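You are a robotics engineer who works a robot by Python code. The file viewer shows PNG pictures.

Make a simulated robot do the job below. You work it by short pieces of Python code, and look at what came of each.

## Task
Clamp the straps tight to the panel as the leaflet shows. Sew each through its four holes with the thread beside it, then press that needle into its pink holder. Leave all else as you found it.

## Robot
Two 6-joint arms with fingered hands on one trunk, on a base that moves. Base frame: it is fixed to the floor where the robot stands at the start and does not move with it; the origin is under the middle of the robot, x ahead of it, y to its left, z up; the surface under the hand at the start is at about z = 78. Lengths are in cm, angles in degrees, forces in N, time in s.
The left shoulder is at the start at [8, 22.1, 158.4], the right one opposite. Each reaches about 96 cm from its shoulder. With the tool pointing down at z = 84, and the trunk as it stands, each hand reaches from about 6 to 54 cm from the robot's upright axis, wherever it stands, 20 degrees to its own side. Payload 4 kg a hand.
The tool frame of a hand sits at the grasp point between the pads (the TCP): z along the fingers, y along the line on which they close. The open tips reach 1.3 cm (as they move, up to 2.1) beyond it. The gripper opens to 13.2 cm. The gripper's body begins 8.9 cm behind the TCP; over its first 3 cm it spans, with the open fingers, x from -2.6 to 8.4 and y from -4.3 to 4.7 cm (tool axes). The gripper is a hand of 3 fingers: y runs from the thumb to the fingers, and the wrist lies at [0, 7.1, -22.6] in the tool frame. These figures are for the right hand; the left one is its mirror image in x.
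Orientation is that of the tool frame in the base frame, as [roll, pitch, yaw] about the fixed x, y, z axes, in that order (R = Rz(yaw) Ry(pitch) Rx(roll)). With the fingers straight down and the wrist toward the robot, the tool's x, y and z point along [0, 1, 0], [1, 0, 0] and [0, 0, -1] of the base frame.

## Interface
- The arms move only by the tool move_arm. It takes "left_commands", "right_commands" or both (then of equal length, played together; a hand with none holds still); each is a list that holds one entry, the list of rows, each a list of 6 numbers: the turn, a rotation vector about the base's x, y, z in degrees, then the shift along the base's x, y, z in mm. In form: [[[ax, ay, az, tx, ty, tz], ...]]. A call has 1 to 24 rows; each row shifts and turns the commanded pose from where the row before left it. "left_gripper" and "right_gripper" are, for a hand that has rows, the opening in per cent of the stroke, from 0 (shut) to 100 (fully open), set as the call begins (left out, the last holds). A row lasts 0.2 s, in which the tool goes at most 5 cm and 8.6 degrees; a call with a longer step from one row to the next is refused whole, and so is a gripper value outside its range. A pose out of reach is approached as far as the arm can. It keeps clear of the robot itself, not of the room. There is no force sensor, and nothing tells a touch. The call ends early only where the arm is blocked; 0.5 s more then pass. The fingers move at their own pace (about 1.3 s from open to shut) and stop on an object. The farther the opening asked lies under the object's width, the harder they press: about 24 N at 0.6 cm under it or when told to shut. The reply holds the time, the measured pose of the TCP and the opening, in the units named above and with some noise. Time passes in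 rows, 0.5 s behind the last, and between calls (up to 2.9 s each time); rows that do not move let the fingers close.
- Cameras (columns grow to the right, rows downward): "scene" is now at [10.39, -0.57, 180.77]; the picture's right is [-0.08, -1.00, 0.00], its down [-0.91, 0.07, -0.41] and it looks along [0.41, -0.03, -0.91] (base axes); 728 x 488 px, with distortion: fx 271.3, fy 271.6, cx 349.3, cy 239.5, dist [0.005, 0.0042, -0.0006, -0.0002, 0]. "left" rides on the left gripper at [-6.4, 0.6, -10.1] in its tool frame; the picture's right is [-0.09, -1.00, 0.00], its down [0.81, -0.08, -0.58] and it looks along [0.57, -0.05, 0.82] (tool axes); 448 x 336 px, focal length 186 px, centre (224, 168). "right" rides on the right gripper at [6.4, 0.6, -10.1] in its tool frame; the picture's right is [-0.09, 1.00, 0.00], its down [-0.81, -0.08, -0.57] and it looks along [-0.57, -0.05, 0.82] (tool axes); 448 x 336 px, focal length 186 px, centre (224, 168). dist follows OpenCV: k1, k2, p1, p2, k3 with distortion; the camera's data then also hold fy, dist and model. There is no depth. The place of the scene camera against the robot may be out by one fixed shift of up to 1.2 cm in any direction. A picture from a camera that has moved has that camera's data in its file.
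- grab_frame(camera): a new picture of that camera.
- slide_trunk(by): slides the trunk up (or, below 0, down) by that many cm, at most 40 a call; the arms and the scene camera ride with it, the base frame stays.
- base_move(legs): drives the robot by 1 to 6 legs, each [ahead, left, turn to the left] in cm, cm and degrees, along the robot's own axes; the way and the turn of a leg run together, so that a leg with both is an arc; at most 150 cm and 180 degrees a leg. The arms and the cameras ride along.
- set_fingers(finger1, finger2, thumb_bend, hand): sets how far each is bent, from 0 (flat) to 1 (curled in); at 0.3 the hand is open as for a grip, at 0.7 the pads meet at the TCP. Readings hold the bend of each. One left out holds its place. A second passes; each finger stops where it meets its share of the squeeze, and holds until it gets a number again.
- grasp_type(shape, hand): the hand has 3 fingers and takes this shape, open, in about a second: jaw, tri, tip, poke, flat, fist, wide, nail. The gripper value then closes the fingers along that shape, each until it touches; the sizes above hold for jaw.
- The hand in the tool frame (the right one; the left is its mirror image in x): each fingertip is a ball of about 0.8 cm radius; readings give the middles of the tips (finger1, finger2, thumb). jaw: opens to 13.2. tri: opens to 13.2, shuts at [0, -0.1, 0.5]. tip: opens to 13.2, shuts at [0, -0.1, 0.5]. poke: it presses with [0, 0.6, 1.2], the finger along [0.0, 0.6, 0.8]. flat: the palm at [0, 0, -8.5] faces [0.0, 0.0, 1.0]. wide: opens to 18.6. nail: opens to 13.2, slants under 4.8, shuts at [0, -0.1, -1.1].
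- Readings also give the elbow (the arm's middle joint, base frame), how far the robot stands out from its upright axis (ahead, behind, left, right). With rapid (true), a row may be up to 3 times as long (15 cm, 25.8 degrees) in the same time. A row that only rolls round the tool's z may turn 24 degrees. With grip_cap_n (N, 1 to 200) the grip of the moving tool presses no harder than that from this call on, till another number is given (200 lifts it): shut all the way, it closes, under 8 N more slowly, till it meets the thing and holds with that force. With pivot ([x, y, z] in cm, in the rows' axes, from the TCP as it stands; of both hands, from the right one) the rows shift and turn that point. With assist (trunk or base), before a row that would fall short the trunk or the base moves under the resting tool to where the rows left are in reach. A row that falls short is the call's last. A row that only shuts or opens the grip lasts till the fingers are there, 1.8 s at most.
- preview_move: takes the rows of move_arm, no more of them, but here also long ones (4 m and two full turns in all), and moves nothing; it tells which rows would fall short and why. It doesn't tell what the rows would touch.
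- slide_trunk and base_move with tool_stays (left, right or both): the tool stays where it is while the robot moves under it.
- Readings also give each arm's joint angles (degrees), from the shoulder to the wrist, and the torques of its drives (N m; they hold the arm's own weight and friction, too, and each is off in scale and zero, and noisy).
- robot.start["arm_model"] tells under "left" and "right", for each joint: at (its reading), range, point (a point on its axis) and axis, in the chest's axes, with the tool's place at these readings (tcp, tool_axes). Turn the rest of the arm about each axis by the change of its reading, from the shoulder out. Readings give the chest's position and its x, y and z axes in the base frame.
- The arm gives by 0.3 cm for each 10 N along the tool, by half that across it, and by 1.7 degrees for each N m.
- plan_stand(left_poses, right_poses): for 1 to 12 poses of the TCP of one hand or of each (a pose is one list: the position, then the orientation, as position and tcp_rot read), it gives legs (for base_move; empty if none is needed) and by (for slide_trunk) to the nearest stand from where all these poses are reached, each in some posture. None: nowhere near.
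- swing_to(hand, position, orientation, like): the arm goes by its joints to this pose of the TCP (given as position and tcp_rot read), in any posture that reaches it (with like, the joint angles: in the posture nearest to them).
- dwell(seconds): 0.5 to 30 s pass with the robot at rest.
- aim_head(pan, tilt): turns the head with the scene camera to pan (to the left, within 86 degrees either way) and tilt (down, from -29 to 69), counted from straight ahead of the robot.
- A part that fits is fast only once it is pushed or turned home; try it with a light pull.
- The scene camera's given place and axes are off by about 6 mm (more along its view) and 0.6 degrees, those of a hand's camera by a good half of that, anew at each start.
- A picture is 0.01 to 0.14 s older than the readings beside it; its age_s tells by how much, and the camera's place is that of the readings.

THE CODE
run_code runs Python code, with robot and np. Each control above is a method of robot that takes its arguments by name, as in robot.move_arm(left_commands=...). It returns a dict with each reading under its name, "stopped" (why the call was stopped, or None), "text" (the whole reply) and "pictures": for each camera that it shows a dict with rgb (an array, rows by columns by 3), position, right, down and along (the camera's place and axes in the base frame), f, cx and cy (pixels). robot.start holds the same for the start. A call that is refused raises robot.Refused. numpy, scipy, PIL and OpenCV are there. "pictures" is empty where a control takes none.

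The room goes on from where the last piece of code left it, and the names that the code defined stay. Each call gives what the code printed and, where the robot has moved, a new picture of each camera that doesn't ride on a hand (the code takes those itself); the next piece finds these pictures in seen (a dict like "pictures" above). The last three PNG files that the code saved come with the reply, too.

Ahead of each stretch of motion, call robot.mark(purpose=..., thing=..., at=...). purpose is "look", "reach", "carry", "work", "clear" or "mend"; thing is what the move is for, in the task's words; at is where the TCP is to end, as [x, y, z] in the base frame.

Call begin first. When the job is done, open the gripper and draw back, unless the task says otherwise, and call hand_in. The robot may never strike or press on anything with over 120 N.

Request:
begin()

```text
The code runs in /workdir/runs/start0.
t: 0.0
left_position: [61.54, 24.43, 97.87]
left_tcp_rot: [-179.8, 0.0, 90.0]
left_finger_gap: 13.19
left_shape: jaw
left_bend: [0.3, 0.3, 0.3]
left_fingertips: [[-1.16, 7.38, 0.48], [1.18, 7.41, 0.56], [-0.01, -7.51, 0.4]]
left_joint angles: [2.3, 42.8, 0.0, 31.9, -1.6, -114.5, -2.4]
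left_joint torques: [-0.97, 18.72, -0.86, 7.91, 0.22, -0.43, -0.15]
left_elbow: [36.12, 23.35, 133.41]
right_position: [60.13, -31.83, 97.95]
right_tcp_rot: [-179.9, 0.0, 89.9]
right_finger_gap: 13.2
right_shape: jaw
right_bend: [0.3, 0.3, 0.3]
right_fingertips: [[1.17, 7.5, 0.48], [-1.22, 7.36, 0.48], [0.02, -7.56, 0.36]]
right_joint angles: [9.4, 40.5, 0.0, 36.2, -6.7, -116.0, -10.2]
right_joint torques: [-1.11, 17.43, 0.57, 10.07, -0.41, -0.78, -0.16]
right_elbow: [34.96, -26.06, 132.29]
trunk travel left (down, up): [-83.6, 0.4]
robot x, y, heading: [0.04, -0.33, 0.1]
stands out: [74.2, 29.0, 29.5, 36.4]
chest position: [0.6, -0.08, 158.4]
chest axes: [[1.0, 0.0, -0.0037], [0.0, 1.0, 0.0002], [0.0037, -0.0002, 1.0]]
head pan, tilt: [-4.5, 65.5]
at 0 s; pictures: scene
```

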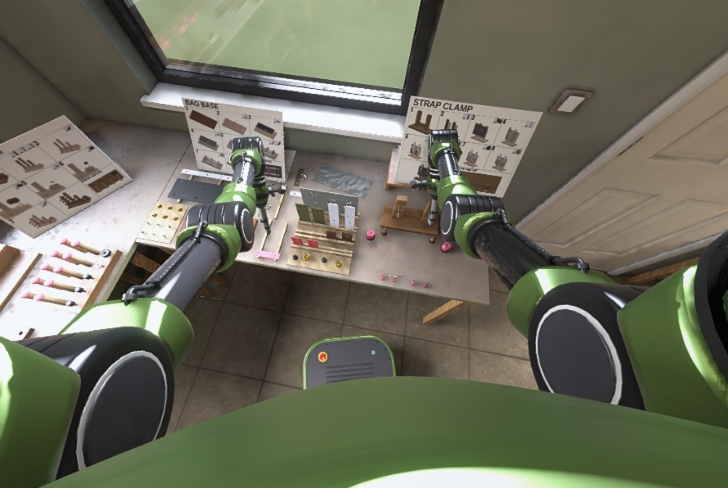

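```python
from PIL import Image
import cv2, json
print(robot.start.keys())
def save(p,name,scale=1,box=None):
    im=Image.fromarray(np.asarray(p['rgb']).astype(np.uint8))
    if box: im=im.crop(box)
    if scale!=1: im=im.resize((int(im.width*scale),int(im.height*scale)),Image.LANCZOS)
    im.save(name)
def grab(c):
    r=robot.grab_frame(camera=c)
    return r['pictures'][c]
S=grab('scene');L=grab('left');R=grab('right')
print({k:v for k,v in S.items() if k!='rgb'})
print({k:v for k,v in R.items() if k!='rgb'})
save(S,'s.png',4,(260,80,560,320)); save(L,'l.png',2.5); save(R,'r.png',2.5)
print(robot.start['arm_model'])
```

```text
dict_keys(['stopped', 'text', 't', 'left_position', 'left_tcp_rot', 'left_finger_gap', 'left_shape', 'left_bend', 'left_fingertips', 'left_joint angles', 'left_joint torques', 'left_elbow', 'right_position', 'right_tcp_rot', 'right_finger_gap', 'right_shape', 'right_bend', 'right_fingertips', 'right_joint angles', 'right_joint torques', 'right_elbow', 'trunk travel left (down, up)', 'robot x, y, heading', 'stands out', 'chest position', 'chest axes', 'head pan, tilt', 'pictures', 'arm_model'])
{'position': array([ 10.39,  -0.57, 180.77]), 'right': array([-7.850e-02, -9.969e-01,  1.000e-04]), 'down': array([-0.9084,  0.0715, -0.412 ]), 'along': array([ 0.4107, -0.0324, -0.9112]), 'f': 271.3, 'cx': 349.3, 'cy': 239.5, 'fy': 271.6, 'dist': array([ 0.005 ,  0.0042, -0.0006, -0.0002,  0.    ]), 'model': 'radial', 'age_s': 0.036}
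{'position': array([ 60.83, -25.59, 107.89]), 'right': array([ 0.9957, -0.0934, -0.003 ]), 'down': array([-0.0746, -0.8144,  0.5757]), 'along': array([-0.0562, -0.5729, -0.8177]), 'f': 186.3, 'cx': 224.0, 'cy': 168.0, 'age_s': 0.031}
{'left': {'at': [2.28, 42.79, 0.0, 31.9, -1.6, -114.51, -2.39], 'range': [[-107.0, 107.0], [-66.0, 124.0], [0.0, 0.0], [2.0, 147.0], [-164.0, 164.0], [-115.0, 115.0], [-172.0, 172.0]], 'point': [[7.38, 22.12, 10.4], [7.42, 22.12, 0.04], [15.08, 22.42, -8.19], [35.74, 23.23, -24.8], [45.31, 23.61, -31.32], [67.75, 24.5, -37.38], [63.28, 24.5, -42.77]], 'axis': [[-0.0037, 0.0002, 1.0], [0.0398, -0.9992, 0.0004], [0.0, 0.0, 0.0], [0.0398, -0.9992, 0.0004], [-0.9647, -0.0383, 0.2606], [0.0325, -0.9991, -0.0265], [0.6381, 0.0003, 0.77]], 'slides': [False, False, False, False, False, False, False], 'tcp': [60.82, 24.5, -59.98], 'tool_axes': [[-0.0004, 1.0, -0.0001], [1.0, 0.0004, 0.0062], [0.0062, -0.0001, -1.0]]}, 'right': {'at': [9.41, 40.49, 0.0, 36.17, -6.69, -115.99, -10.19], 'range': [[-107.0, 107.0], [-66.0, 124.0], [0.0, 0.0], [2.0, 147.0], [-164.0, 164.0], [-115.0, 115.0], [-172.0, 172.0]], 'point': [[7.38, -22.05, 10.41], [7.42, -22.05, 0.05], [14.66, -23.25, -8.48], [34.38, -26.51, -25.91], [44.05, -28.11, -32.09], [66.39, -31.81, -37.37], [61.93, -31.81, -42.76]], 'axis': [[0.0037, -0.0002, -1.0], [-0.1635, -0.9865, -0.0004], [0.0, 0.0, 0.0], [-0.1635, -0.9865, -0.0004], [0.9608, -0.1591, -0.2272], [-0.1363, -0.9842, 0.113], [-0.6381, 0.0, -0.7699]], 'slides': [False, False, False, False, False, False, False], 'tcp': [59.46, -31.81, -59.98], 'tool_axes': [[0.0001, 1.0, -0.0001], [1.0, -0.0001, 0.0061], [0.0061, -0.0001, -1.0]]}}
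at 3 s; pictures: s.png, l.png, r.png
```

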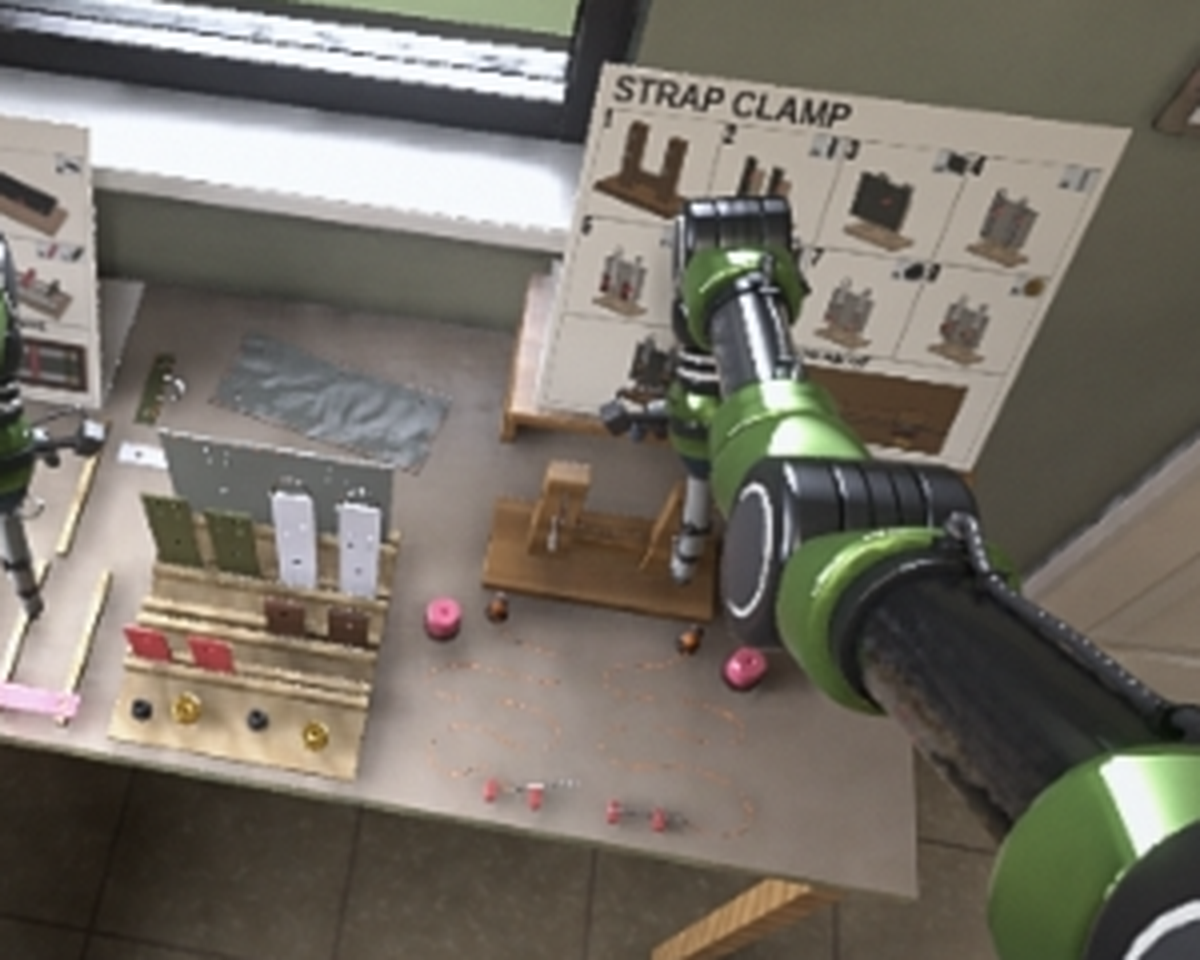

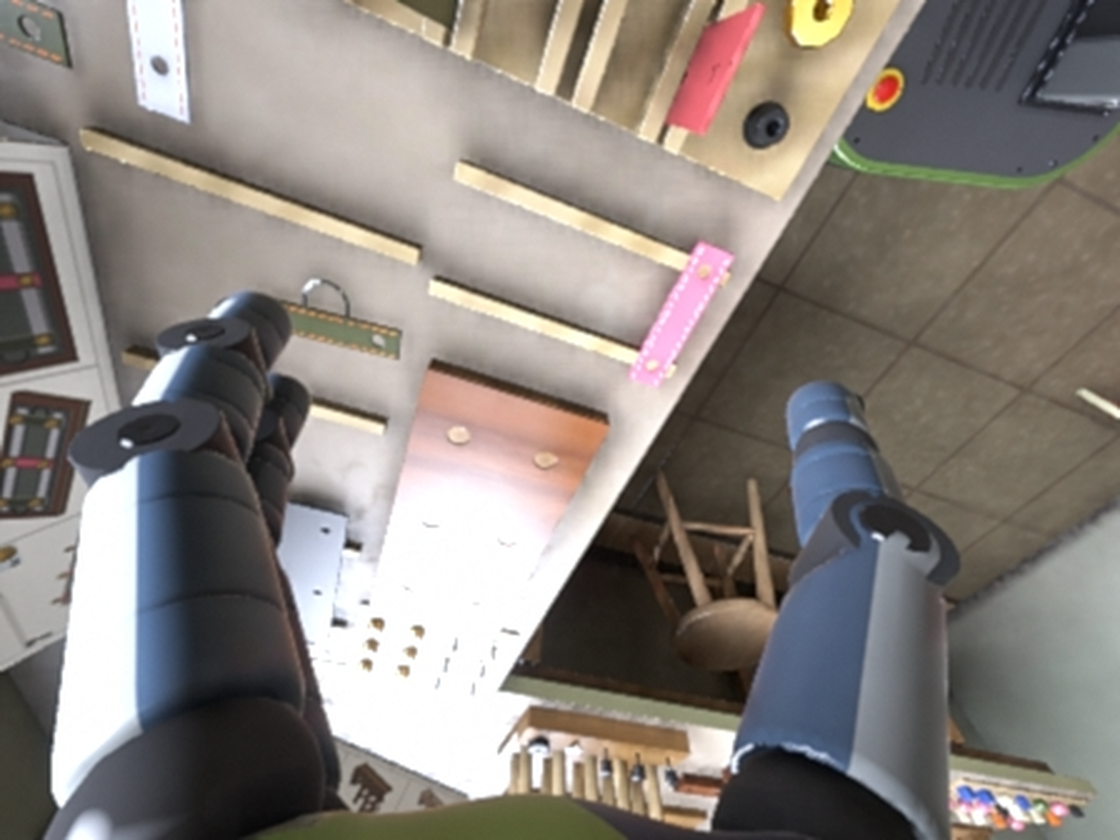

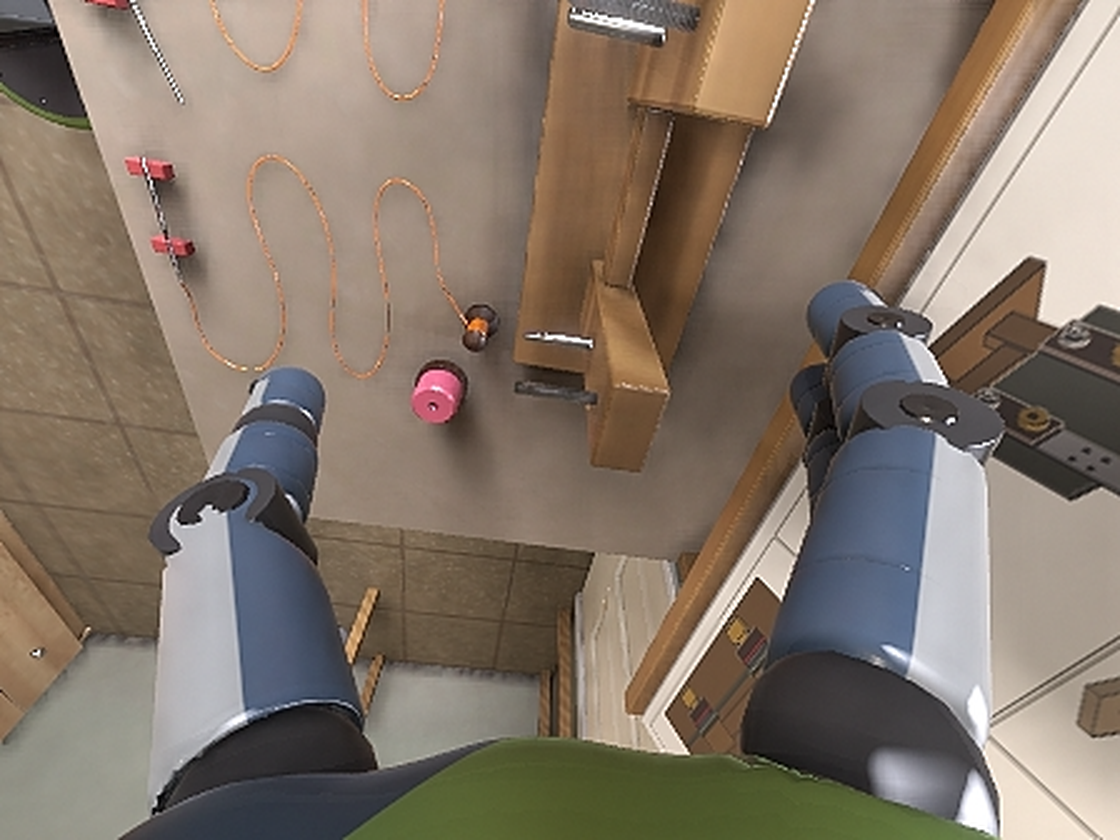

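```python
from scipy.spatial.transform import Rotation as Rot
np.set_printoptions(precision=2,suppress=True,linewidth=150)
def camR(p): return np.array([p['right'],p['down'],p['along']],float).T
def Kof(p): return np.array([[p['f'],0,p['cx']],[0,p.get('fy',p['f']),p['cy']],[0,0,1]],float)
def Dof(p): return np.array(p.get('dist',np.zeros(5)),float)
def ray(p,u,v):
    xy=cv2.undistortPoints(np.array([[[u,v]]],float),Kof(p),Dof(p))[0,0]
    d=camR(p)@np.array([xy[0],xy[1],1.]); return d/np.linalg.norm(d)
def onz(p,u,v,z):
    d=ray(p,u,v); o=np.array(p['position'],float); return o+d*(z-o[2])/d[2]
def onplane(p,u,v,p0,n):
    d=ray(p,u,v); o=np.array(p['position'],float); return o+d*((np.array(p0)-o)@n)/(d@n)
def proj(p,X):
    X=np.array(X,float); sh=X.shape
    Y=(X.reshape(-1,3)-np.array(p['position']))@camR(p)
    x=Y[:,0]/Y[:,2];y=Y[:,1]/Y[:,2];k=Dof(p);r2=x*x+y*y
    s=1+k[0]*r2+k[1]*r2**2+k[4]*r2**3
    xd=x*s+2*k[2]*x*y+k[3]*(r2+2*x*x); yd=y*s+k[2]*(r2+2*y*y)+2*k[3]*x*y
    uv=np.stack([p['f']*xd+p['cx'],p.get('fy',p['f'])*yd+p['cy']],1)
    uv[Y[:,2]<=0]=-1e4
    return uv.reshape(sh[:-1]+(2,))
def tri(obs):
    A=np.zeros((3,3));b=np.zeros(3)
    for p,u,v in obs:
        d=ray(p,u,v);M=np.eye(3)-np.outer(d,d);A+=M;b+=M@np.array(p['position'])
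    X=np.linalg.solve(A,b)
    return X,[np.round(proj(p,X)-[u,v],1).tolist() for p,u,v in obs]
def avg(c,n=6):
    ps=[grab(c) for i in range(n)]
    p=dict(ps[-1]); p['rgb']=np.mean([q['rgb'].astype(float) for q in ps],0)
    for k in ['position','right','down','along']: p[k]=np.mean([q[k] for q in ps],0)
    return p
def ortho(p,o,ex,ey,w,h,s,name=None,grid=None):
    # image x along ex, image y along ey
    U,V=np.meshgrid(np.arange(int(w*s))/s,np.arange(int(h*s))/s)
    X=np.array(o)+U[...,None]*np.array(ex)+V[...,None]*np.array(ey)
    uv=proj(p,X).astype(np.float32)
    im=cv2.remap(np.asarray(p['rgb']).astype(np.float32),uv[...,0],uv[...,1],cv2.INTER_CUBIC)
    im=np.clip(im,0,255).astype(np.uint8)
    if name: Image.fromarray(im).save(name)
    return im
def top(p,x0,x1,y0,y1,z,s,name,g=5):
    im=ortho(p,[x1,y1,z],[0,-1,0],[-1,0,0],y1-y0,x1-x0,s).copy()
    for x in np.arange(np.ceil(x0/g)*g,x1,g):
        v=int((x1-x)*s); cv2.line(im,(0,v),(12,v),(255,255,0),1); cv2.putText(im,'%g'%x,(14,v+4),0,0.45,(255,255,0),1)
        for y in np.arange(np.ceil(y0/g)*g,y1,g): cv2.circle(im,(int((y1-y)*s),v),1,(0,255,255),-1)
    for y in np.arange(np.ceil(y0/g)*g,y1,g):
        u=int((y1-y)*s); cv2.putText(im,'%g'%y,(u-10,14),0,0.45,(255,255,0),1)
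    Image.fromarray(im).save(name)
def zoom(p,box,s,name,g=10,pts=None,gain=1.0):
    x0,y0,x1,y1=box
    a=np.asarray(p['rgb']).astype(np.float32)
    U,V=np.meshgrid(x0+np.arange(int((x1-x0)*s))/s,y0+np.arange(int((y1-y0)*s))/s)
    im=cv2.remap(a,U.astype(np.float32),V.astype(np.float32),cv2.INTER_CUBIC)
    im=np.clip(im,0,255)
    if gain!=1: im=255*(im/255)**(1/gain)
    im=im.astype(np.uint8).copy()
    if g:
        for x in range(int(np.ceil(x0/g)*g),int(x1),g):
            u=int((x-x0)*s); cv2.line(im,(u,0),(u,8),(255,255,0),1); cv2.putText(im,str(x),(u-12,20),0,0.4,(255,255,0),1)
        for y in range(int(np.ceil(y0/g)*g),int(y1),g):
            v=int((y-y0)*s); cv2.line(im,(0,v),(8,v),(255,255,0),1); cv2.putText(im,str(y),(10,v+4),0,0.4,(255,255,0),1)
    if pts is not None:
        for q in proj(p,np.array(pts).reshape(-1,3)):
            cv2.drawMarker(im,(int(round((q[0]-x0)*s)),int(round((q[1]-y0)*s))),(0,255,0),cv2.MARKER_CROSS,9,1)
    if name: Image.fromarray(im).save(name)
    return im
S0=avg('scene',10);R0=avg('right');L0=avg('left')
top(S0,30,95,-65,30,78,12,'a.png')
zoom(S0,(390,85,550,205),8,'b.png')
zoom(S0,(280,175,370,280),10,'c.png')
```

```text
at 8 s; pictures: a.png, b.png, c.png
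```

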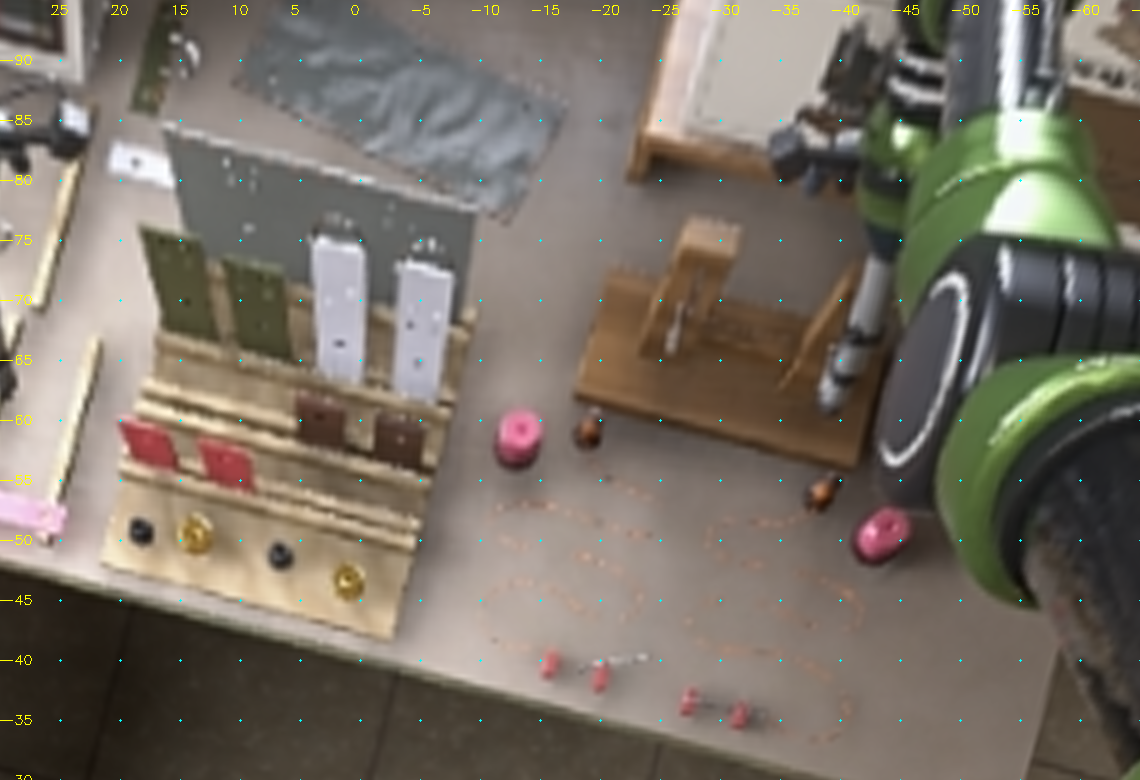

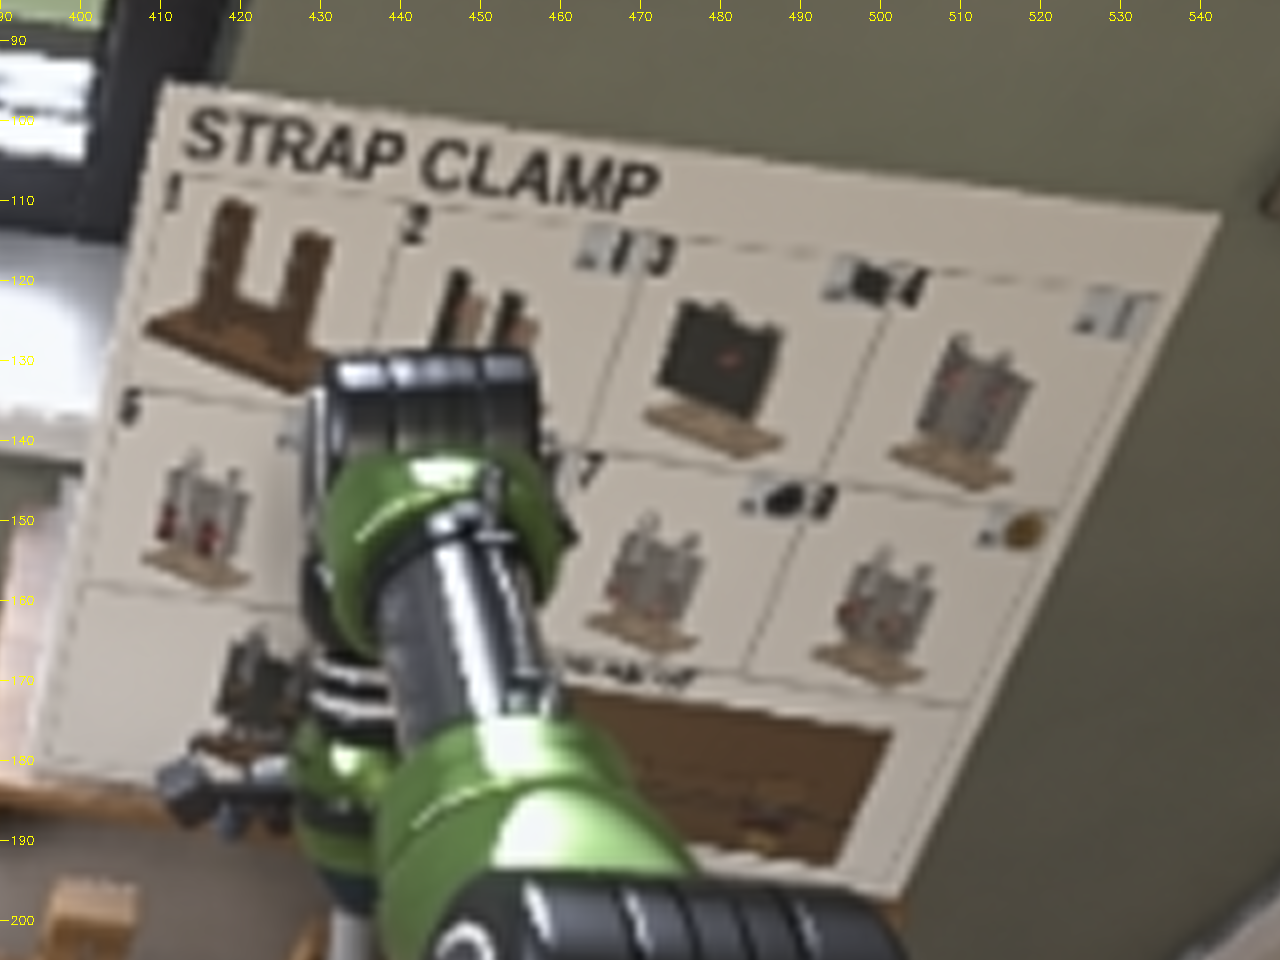

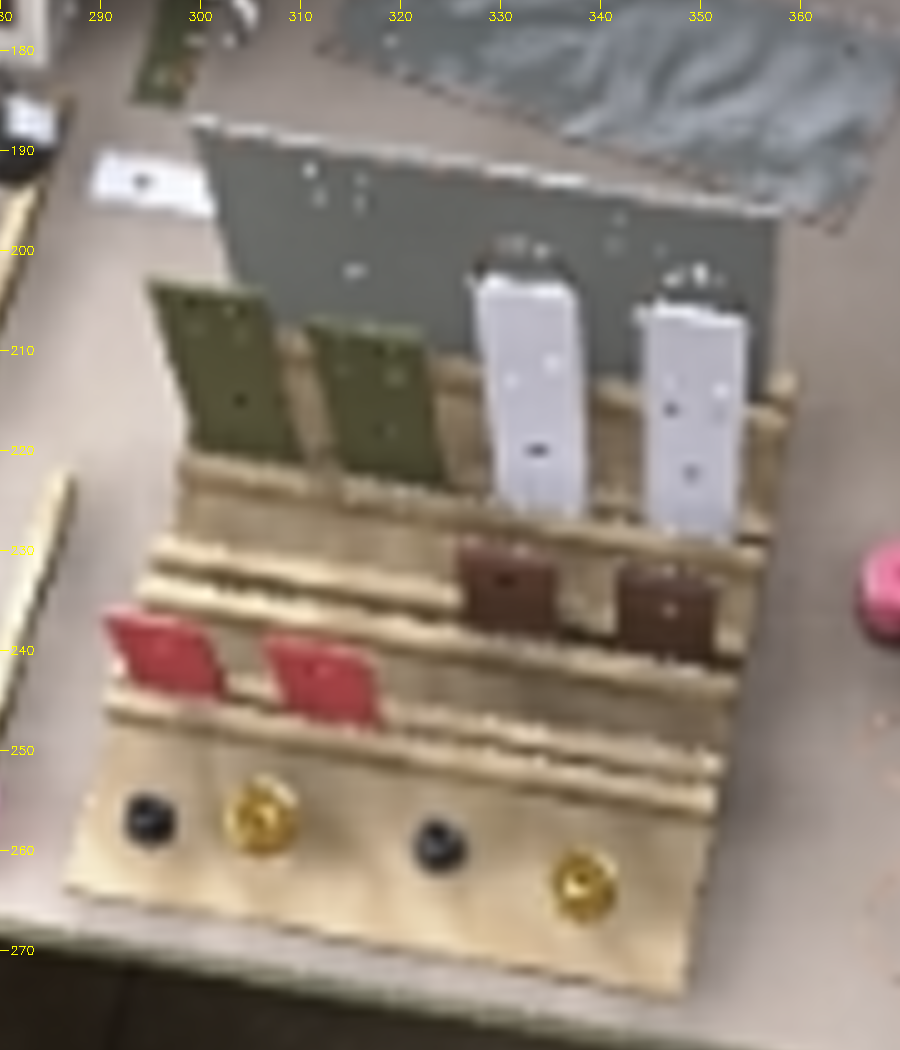

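```python
import time
AM=robot.start['arm_model']
ST=dict(robot.start)
def rv(a): return Rot.from_rotvec(a).as_matrix()
def rpy2R(r): return Rot.from_euler('xyz',r,degrees=True).as_matrix()
def R2rpy(R): return Rot.from_matrix(R).as_euler('xyz',degrees=True)
def rodr(a,t):
    K=np.array([[0,-a[2],a[1]],[a[2],0,-a[0]],[-a[1],a[0],0]]); return np.eye(3)+np.sin(t)*K+(1-np.cos(t))*K@K
JI=[0,1,3,4,5,6]
MOD={}
for h in AM:
    m=AM[h]
    MOD[h]=dict(at=np.array(m['at'])[JI],rng=np.array(m['range'])[JI],pt=np.array(m['point'])[JI],ax=np.array([np.array(m['axis'][i])/np.linalg.norm(m['axis'][i]) for i in JI]),tcp=np.array(m['tcp']),R=Rot.from_matrix(np.array(m['tool_axes']).T).as_matrix())
def chest(st=None):
    st=st or ST
    return np.array(st['chest position']),Rot.from_matrix(np.array(st['chest axes']).T).as_matrix()
def fk(h,q,ch=None,full=False):
    m=MOD[h]; c,C=ch or chest()
    R=C.copy();t=c.copy();P=[];A=[]
    for i in range(6):
        P.append(R@m['pt'][i]+t);A.append(R@m['ax'][i])
        Ri=rodr(m['ax'][i],np.radians(q[i]-m['at'][i]))
        t=t+R@(m['pt'][i]-Ri@m['pt'][i]);R=R@Ri
    p=R@m['tcp']+t;Rt=R@m['R']
    return (p,Rt,np.array(P),np.array(A)) if full else (p,Rt)
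def ik(h,p,R,q0,ch=None,it=60,lim=True):
    q=np.array(q0,float).copy();rg=MOD[h]['rng']
    for k in range(it):
        pp,RR,P,A=fk(h,q,ch,True)
        e=np.r_[np.array(p)-pp,20*Rot.from_matrix(R@RR.T).as_rotvec()]
        if np.linalg.norm(e)<1e-2: break
        J=np.r_[np.cross(A,pp-P).T,20*A.T]
        dq=J.T@np.linalg.solve(J@J.T+0.5*np.eye(6),e)
        dq=np.degrees(dq); mx=np.abs(dq).max()
        if mx>20: dq*=20/mx
        q=q+dq
        if lim: q=np.clip(q,rg[:,0],rg[:,1])
    return q,np.linalg.norm(e)
def qof(h,st=None): return np.array((st or ST)[h+'_joint angles'])[JI]
def allik(h,p,R,ch=None,n=25):
    rg=MOD[h]['rng'];out=[];rs=np.random.RandomState(0)
    for i in range(n):
        q0=np.array([0,40,60,0,0,0.])+rs.uniform(-1,1,6)*[40,30,30,160,110,170]
        q,e=ik(h,p,R,q0,ch,40)
        if e<0.05 and not any(np.abs(q-o).max()<3 for o in out): out.append(q)
    return out
for h in MOD: print(fk(h,qof(h)),ST[h+'_position'])
zoom(R0,(180,0,448,336),3.5,'a.png',20)
zoom(S0,(365,150,465,300),7,'b.png')
```

```text
(array([61.21, 24.45, 98.21]), array([[-0.,  1.,  0.],
       [ 1.,  0.,  0.],
       [ 0.,  0., -1.]])) [61.54, 24.43, 97.87]
(array([ 59.86, -31.88,  98.22]), array([[-0.,  1.,  0.],
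       [ 1.,  0., -0.],
       [-0.,  0., -1.]])) [60.13, -31.83, 97.95]
at 8 s; pictures: a.png, b.png
```

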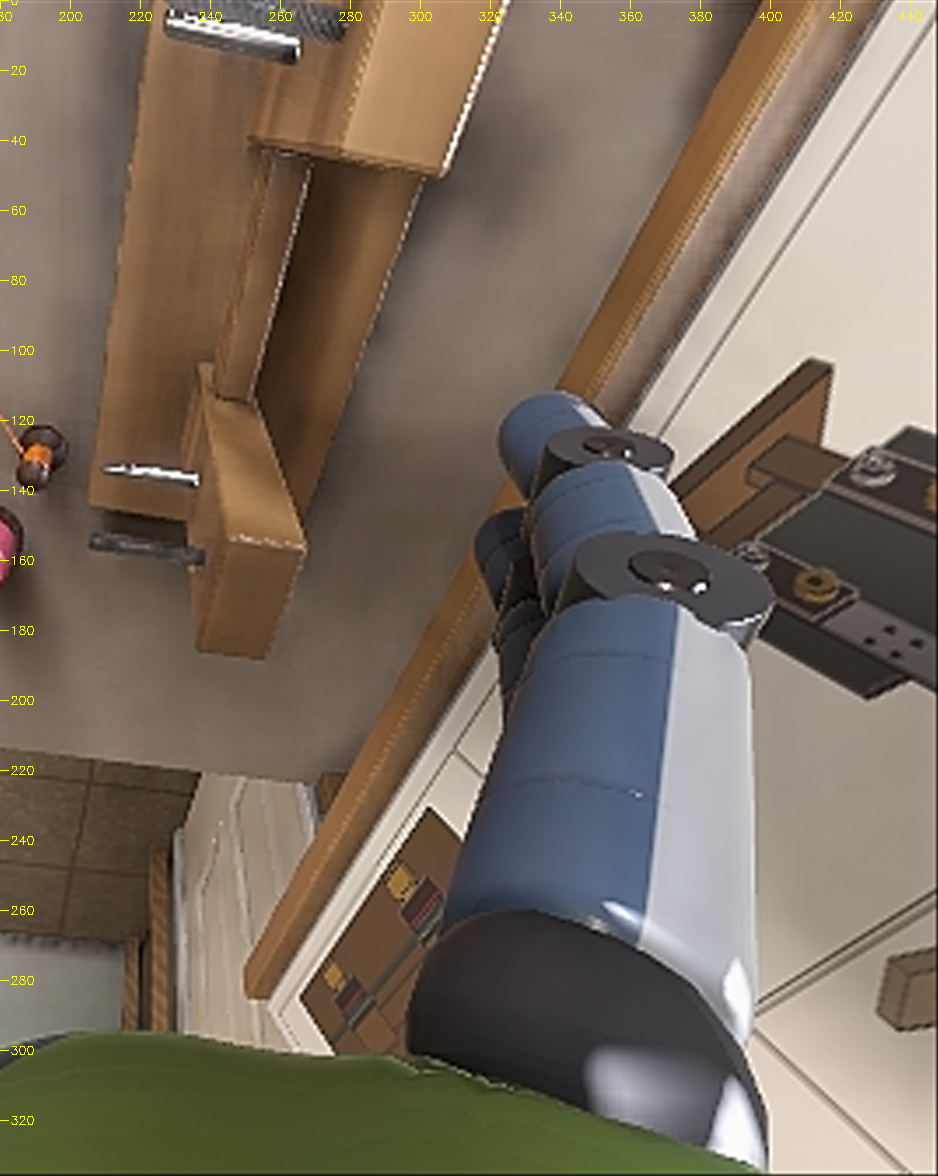

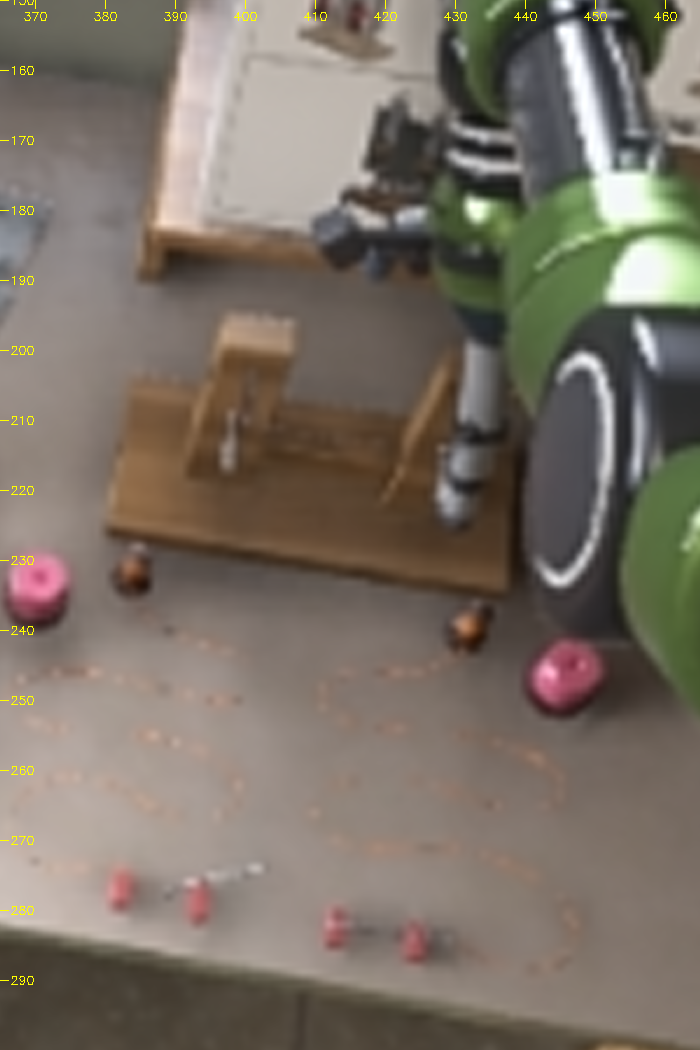

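```python
print('holder',tri([(S0,446.5,245),(R0,173.2,162)]))
print('jigFR',tri([(S0,437.5,233.5),(R0,205.5,143)]))
print('leafBR',tri([(S0,503,197),(R0,258,289)]))
print('postL top front right',tri([(S0,406.5,201),(R0,277,47)]))
print('postL top back right',tri([(S0,407.3,195.5),(R0,306,50)]))
print('sup',tri([(S0,413,282.3),(R0,60,67)]),tri([(S0,424,284.3),(R0,69,98)]))
print('leaf pic base corner',tri([(S0,413.5,178),(R0,414,103)]))
a=np.radians(-14.2);nX=np.array([np.cos(a),np.sin(a),0]);nY=np.array([-np.sin(a),np.cos(a),0]);nZ=np.array([0,0,1.])
# leaflet: rectangle fit
from scipy.optimize import least_squares
uv=np.array([[410.3,95.2],[543,111.7],[503,197],[394,181.5]])
BR=tri([(S0,503,197),(R0,258,289)])[0]
def f(x):
    yaw,tilt,w,h=x[:4];b=x[4:7]
    ey=np.array([-np.sin(yaw),np.cos(yaw),0]);ex=np.array([np.cos(yaw),np.sin(yaw),0]);up=np.cos(tilt)*nZ+np.sin(tilt)*ex
    C=np.array([b+w*ey+h*up,b+h*up,b,b+w*ey]);f.C=C
    return np.r_[(proj(S0,C)-uv).ravel(),(b-BR)]
r=least_squares(f,[a,.3,40,40,*BR]);print(np.degrees(r.x[:2]),r.x[2:],r.fun);f(r.x);print(f.C);LEAF=f.C.copy()
```

```text
holder (array([ 50.12, -42.85,  80.37]), [[-0.2, 0.1], [0.1, 0.4]])
jigFR (array([ 56.13, -40.75,  78.71]), [[-0.7, 0.3], [0.4, 1.7]])
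leafBR (array([ 63.38, -63.83,  92.63]), [[0.1, -0.3], [-0.5, -0.4]])
postL top front right (array([ 64.24, -26.52,  92.99]), [[-0.2, -0.1], [-0.6, 0.9]])
postL top back right (array([ 65.58, -26.73,  94.67]), [[-0.1, -0.1], [-0.8, 0.9]])
sup (array([ 36.76, -27.22,  77.62]), [[-0.8, -0.0], [0.5, 2.4]]) (array([ 35.6 , -31.4 ,  77.61]), [[-0.7, 0.0], [0.4, 1.7]])
leaf pic base corner (array([ 72.41, -30.09,  95.88]), [[0.0, -0.0], [0.1, -0.2]])
[-14.73  30.81] [ 42.04  30.13  63.24 -63.81  92.54] [ 0.28  0.41  0.   -0.35  0.01  0.15 -0.36 -0.27 -0.14  0.01 -0.09]
[[ 88.86 -27.08 118.42]
 [ 78.17 -67.74 118.42]
 [ 63.24 -63.81  92.54]
 [ 73.93 -23.15  92.54]]
at 8 s; pictures: none, as the robot has not moved
```

```python
from scipy.spatial.transform import Slerp
AW=np.radians(-14.3);W=rv([0,0,AW])
def w2b(p): return np.array(p,float)@W.T
def b2w(p): return np.array(p,float)@W
def meas(h,st=None):
    st=st or ST
    return np.array(st[h+'_position'],float),rpy2R(st[h+'_tcp_rot'])
CAM={}
for h,p in (('left',L0),('right',R0)):
    t,Rr=meas(h);CAM[h]=(Rr.T@(p['position']-t),Rot.from_matrix(Rr.T@camR(p)).as_matrix());print(CAM[h])
CMD={h:meas(h) for h in ('left','right')}
def path(h,wps,v=4.0,w=7.0,start=None,ease=True,n=None):
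    """wps: list of (p,R) base frame; returns list of poses, one per row"""
    P=[start or CMD[h]]+[(np.array(p,float),R) for p,R in wps]
    seg=[max(np.linalg.norm(b[0]-a[0])/v,np.degrees(Rot.from_matrix(b[1]@a[1].T).magnitude())/w,1e-6) for a,b in zip(P[:-1],P[1:])]
    T=np.r_[0,np.cumsum(seg)];L=T[-1]
    if n is None: n=int(np.ceil(L-1e-6))+(1 if ease and L>2 else 0)
    n=max(n,1)
    wt=np.ones(n)
    if ease and n>=4: wt[0]=wt[-1]=0.5
    s=np.cumsum(wt)/wt.sum()*L
    out=[]
    for x in s:
        i=min(np.searchsorted(T,x-1e-9)-1,len(seg)-1);i=max(i,0);f=min((x-T[i])/seg[i],1)
        a,b=P[i],P[i+1]
        out.append((a[0]+f*(b[0]-a[0]),rv(f*Rot.from_matrix(b[1]@a[1].T).as_rotvec())@a[1]))
    return out
def torows(h,poses,start=None):
    a=start or CMD[h];rows=[]
    for b in poses:
        rows.append([round(float(x),4) for x in np.r_[np.degrees(Rot.from_matrix(b[1]@a[1].T).as_rotvec()),10*(b[0]-a[0])]]);a=b
    return rows
def track(h,poses,q=None,ch=None):
    q=qof(h) if q is None else q;Q=[];E=[]
    for p,R in poses:
        q,e=ik(h,p,R,q,ch);Q.append(q);E.append(e)
    return np.array(Q),np.array(E)
def upd(r):
    global ST
    ST={**ST,**{k:v for k,v in r.items() if k!='pictures'}}
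    return r
def show(hs=('left','right')):
    for h in hs:
        p,R=meas(h);c=CMD[h]
        print(h,'W',b2w(p),'err',b2w(p-c[0]),'rot err',b2w(np.degrees(Rot.from_matrix(R@c[1].T).as_rotvec())),'gap',ST[h+'_finger_gap'],'q',qof(h))
def run(left=None,right=None,lg=None,rg=None,quiet=False,**kw):
    D={h:x for h,x in (('left',left),('right',right)) if x is not None}
    n=max(len(x) for x in D.values())
    for h in D: D[h]=list(D[h])+[D[h][-1]]*(n-len(D[h]))
    nb=int(np.ceil(n/24));cs=int(np.ceil(n/nb))
    for i in range(0,n,cs):
        a=dict(kw)
        for h in D: a[h+'_commands']=[torows(h,D[h][i:i+cs])]
        if i==0:
            if lg is not None:a['left_gripper']=lg
            if rg is not None:a['right_gripper']=rg
        r=upd(robot.move_arm(**a))
        for h in D: CMD[h]=D[h][i:i+cs][-1]
        if r['stopped']:
            print('STOPPED',r['stopped']);print(r['text']);break
    if not quiet: print('t',r['t']);show(D.keys())
    return r
def prev(h,poses):
    r=robot.preview_move(**{h+'_commands':[torows(h,poses)]});print(r['text'][:900]);return r
def campose(h,pos,along,right):
    a=np.array(along,float);a/=np.linalg.norm(a);r=np.array(right,float);r-=a*(r@a);r/=np.linalg.norm(r)
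    Rc=np.array([r,np.cross(a,r),a]).T;R=Rc@CAM[h][1].T
    return np.array(pos)-R@CAM[h][0],R
lc=LEAF.mean(0);lup=(LEAF[0]-LEAF[3]);lup/=np.linalg.norm(lup);lrt=LEAF[2]-LEAF[3];lrt/=np.linalg.norm(lrt);ln=np.cross(lrt,lup)
print(ln)
T1=campose('right',lc+23*ln-2*lrt+0*lup,-ln,lup)
print(T1,R2rpy(T1[1]))
ps=path('right',[T1]);Q,E=track('right',ps);print(Q,E);r=prev('right',ps)
print(allik('right',*T1))
```

```text
(array([ -6.35,   0.53, -10.1 ]), array([[-0.09,  0.81,  0.57],
       [-1.  , -0.08, -0.05],
       [ 0.  , -0.58,  0.82]]))
(array([ 6.24,  0.67, -9.94]), array([[-0.09, -0.81, -0.57],
       [ 1.  , -0.07, -0.05],
       [ 0.  , -0.58,  0.82]]))
[-0.83  0.22  0.51]
(array([ 67.31, -40.47, 111.17]), array([[-0.31,  0.47,  0.83],
       [ 0.92, -0.05,  0.38],
       [ 0.21,  0.88, -0.42]])) [115.32 -12.4  108.77]
[[  10.21   38.59   40.92   -6.17 -115.    -11.86]
 [  12.13   33.77   52.45   -4.93 -115.    -15.62]
 [  14.2    30.42   60.58   -3.02 -115.    -19.04]
 [  16.41   27.84   66.77   -0.54 -113.89  -22.28]
 [  18.74   25.81   71.48    2.48 -111.36  -25.44]
 [  21.14   24.21   74.97    5.96 -108.36  -28.61]
 [  23.59   22.99   77.36    9.88 -105.02  -31.88]
 [  26.03   22.13   78.72   14.18 -101.42  -35.31]
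 [  28.41   21.63   79.1    18.86  -97.66  -38.99]
 [  30.67   21.51   78.53   23.88  -93.82  -42.98]
 [  31.74   21.6    77.89   26.52  -91.89  -45.11]] [0.56 0.95 0.42 0.   0.   0.   0.   0.   0.   0.   0.  ]
right hand would fall short: row 1, 2, 3, 4, 5 (row 1: joint 5 at its end (1 is at the shoulder); short by 0.7 cm and 3.0 degrees; another posture of the arm reaches the last pose; with assist the robot looks for a place from which the rows are in reach)
right fingertips at the last pose, as now bent (base frame): [[70.7, -39.4, 117.9], [71.4, -41.7, 117.3], [64.0, -39.9, 104.5]]
[array([ 31.74,  21.6 ,  77.89,  26.52, -91.89, -45.11]), array([  31.74,   21.62,   77.87, -153.48,   91.89,  134.89])]
at 11 s; pictures: scene
```

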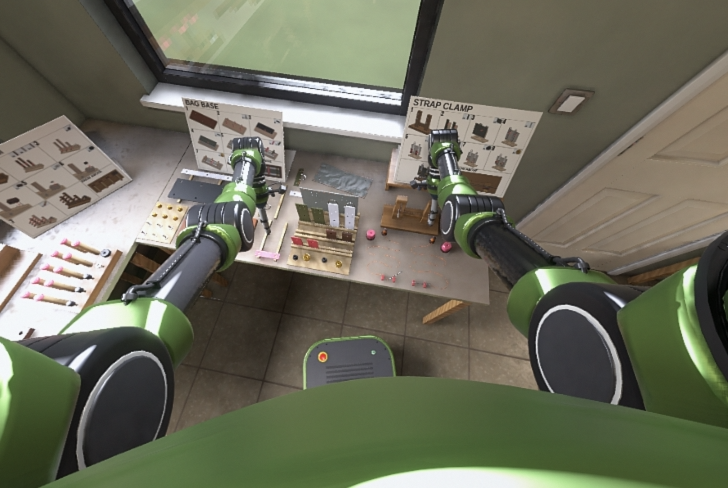

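```python
def resample(dense,v=4.2,w=7.8,ease=True,n=None):
    seg=[max(np.linalg.norm(b[0]-a[0])/v,np.degrees(Rot.from_matrix(b[1]@a[1].T).magnitude())/w,1e-7) for a,b in zip(dense[:-1],dense[1:])]
    T=np.r_[0,np.cumsum(seg)];L=T[-1]
    if n is None: n=int(np.ceil(L-1e-6))+(1 if ease and L>2 else 0)
    n=max(n,1);wt=np.ones(n)
    if ease and n>=4: wt[0]=wt[-1]=0.5
    out=[]
    for x in np.cumsum(wt)/wt.sum()*L:
        i=max(min(np.searchsorted(T,x-1e-9)-1,len(seg)-1),0);f=min((x-T[i])/seg[i],1);a,b=dense[i],dense[i+1]
        out.append((a[0]+f*(b[0]-a[0]),rv(f*Rot.from_matrix(b[1]@a[1].T).as_rotvec())@a[1]))
    return out
def jdense(h,A,B,qa=None,qb=None,N=40):
    qa,ea=ik(h,*A,qof(h) if qa is None else qa,lim=False)
    qb,eb=ik(h,*B,qa if qb is None else qb,lim=False,it=200)
    assert ea<.1 and eb<.1,(ea,eb)
    d=[fk(h,qa+(qb-qa)*s) for s in np.linspace(0,1,N)];d[0]=A;d[-1]=B
    return d,qb
d,qb=jdense('right',CMD['right'],T1)
ps=resample(d);print([b2w(p[0]).round(1).tolist() for p in ps])
r=prev('right',ps)
if 'fall short' not in r['text']:
    robot.mark(purpose='look',thing='leaflet',at=T1[0].tolist())
    run(right=ps)
    R1=avg('right',8);S1=avg('scene',8)
    im=np.rot90(R1['rgb'].astype(np.uint8));Image.fromarray(im).resize((336*3,448*3),Image.LANCZOS).save('a.png')
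```

```text
[[66.9, -16.0, 97.9], [68.4, -16.2, 98.0], [69.9, -16.5, 98.5], [71.3, -17.0, 99.5], [72.5, -17.7, 100.9], [73.6, -18.6, 102.6], [74.5, -19.6, 104.7], [75.0, -20.7, 107.1], [75.2, -22.0, 109.8], [75.2, -22.6, 111.2]]
every row is in reach
right fingertips at the last pose, as now bent (base frame): [[70.7, -39.5, 117.9], [71.4, -41.7, 117.4], [64.0, -40.0, 104.5]]
t 16.7
right W [ 75.08 -22.55 111.26] err [-0.15  0.04  0.09] rot err [-0.07 -0.08 -0.08] gap 13.2 q [ 32.   20.7  79.7  26.6 -92.5 -45. ]
at 17 s; pictures: scene, a.png
```

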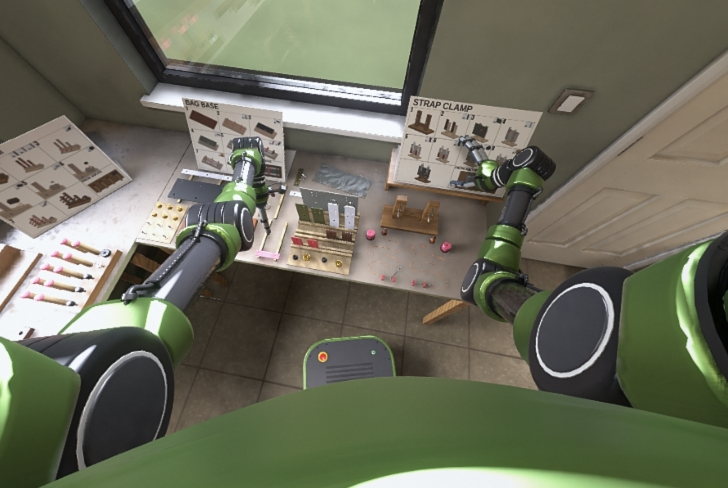

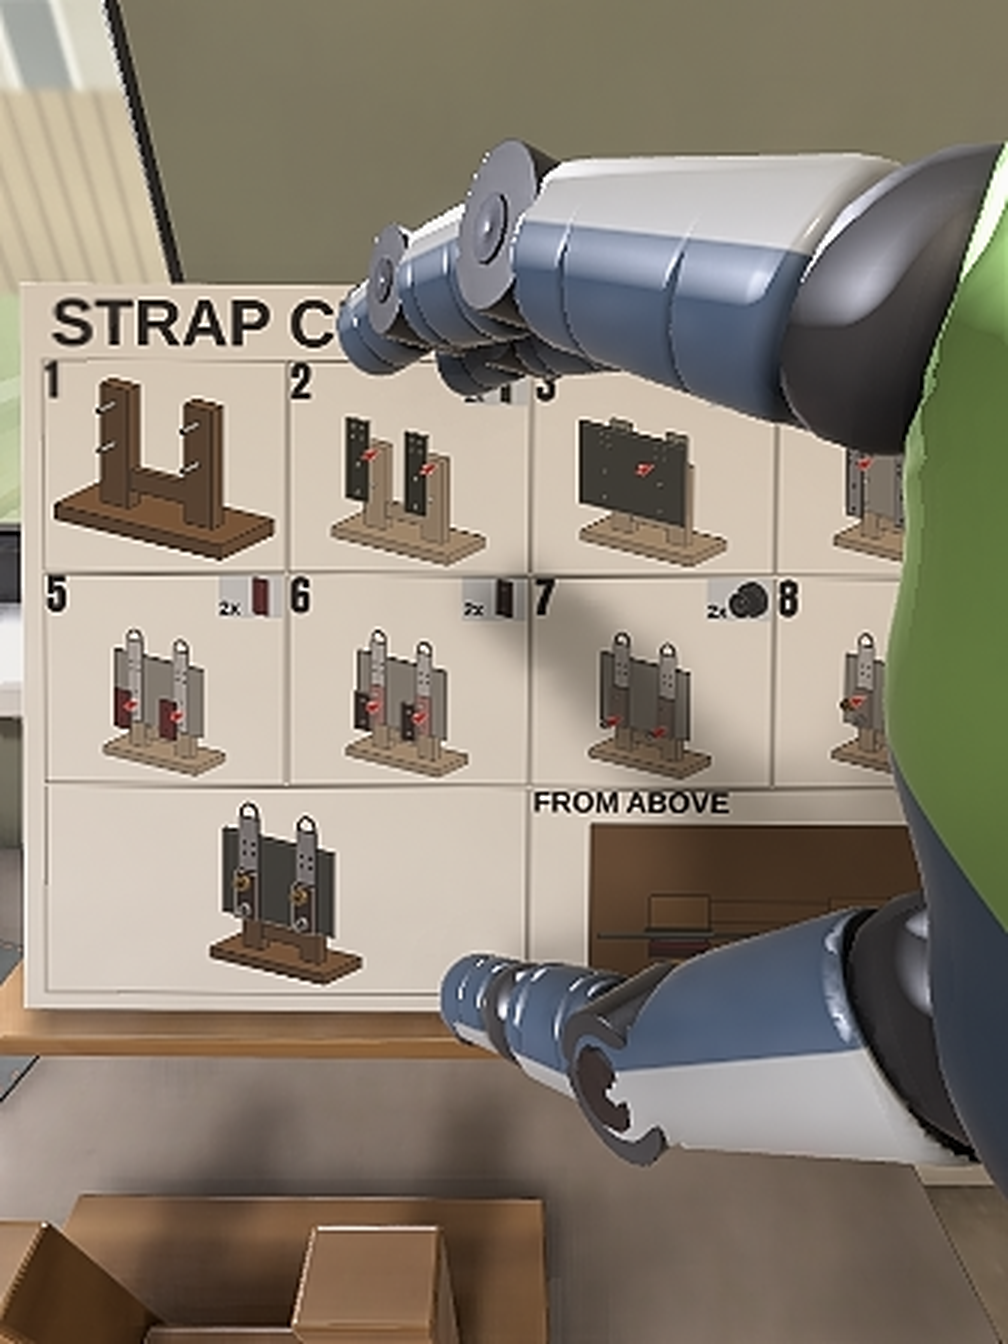

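```python
Rr=dict(R1);Rr['rgb']=np.rot90(R1['rgb']).copy()
zoom(Rr,(10,118,260,195),6,'a.png',0,gain=1.3)
zoom(Rr,(10,188,305,265),5.5,'b.png',0,gain=1.3)
zoom(Rr,(55,260,305,335),6,'c.png',0,gain=1.4)
```

```text
at 17 s; pictures: a.png, b.png, c.png
```

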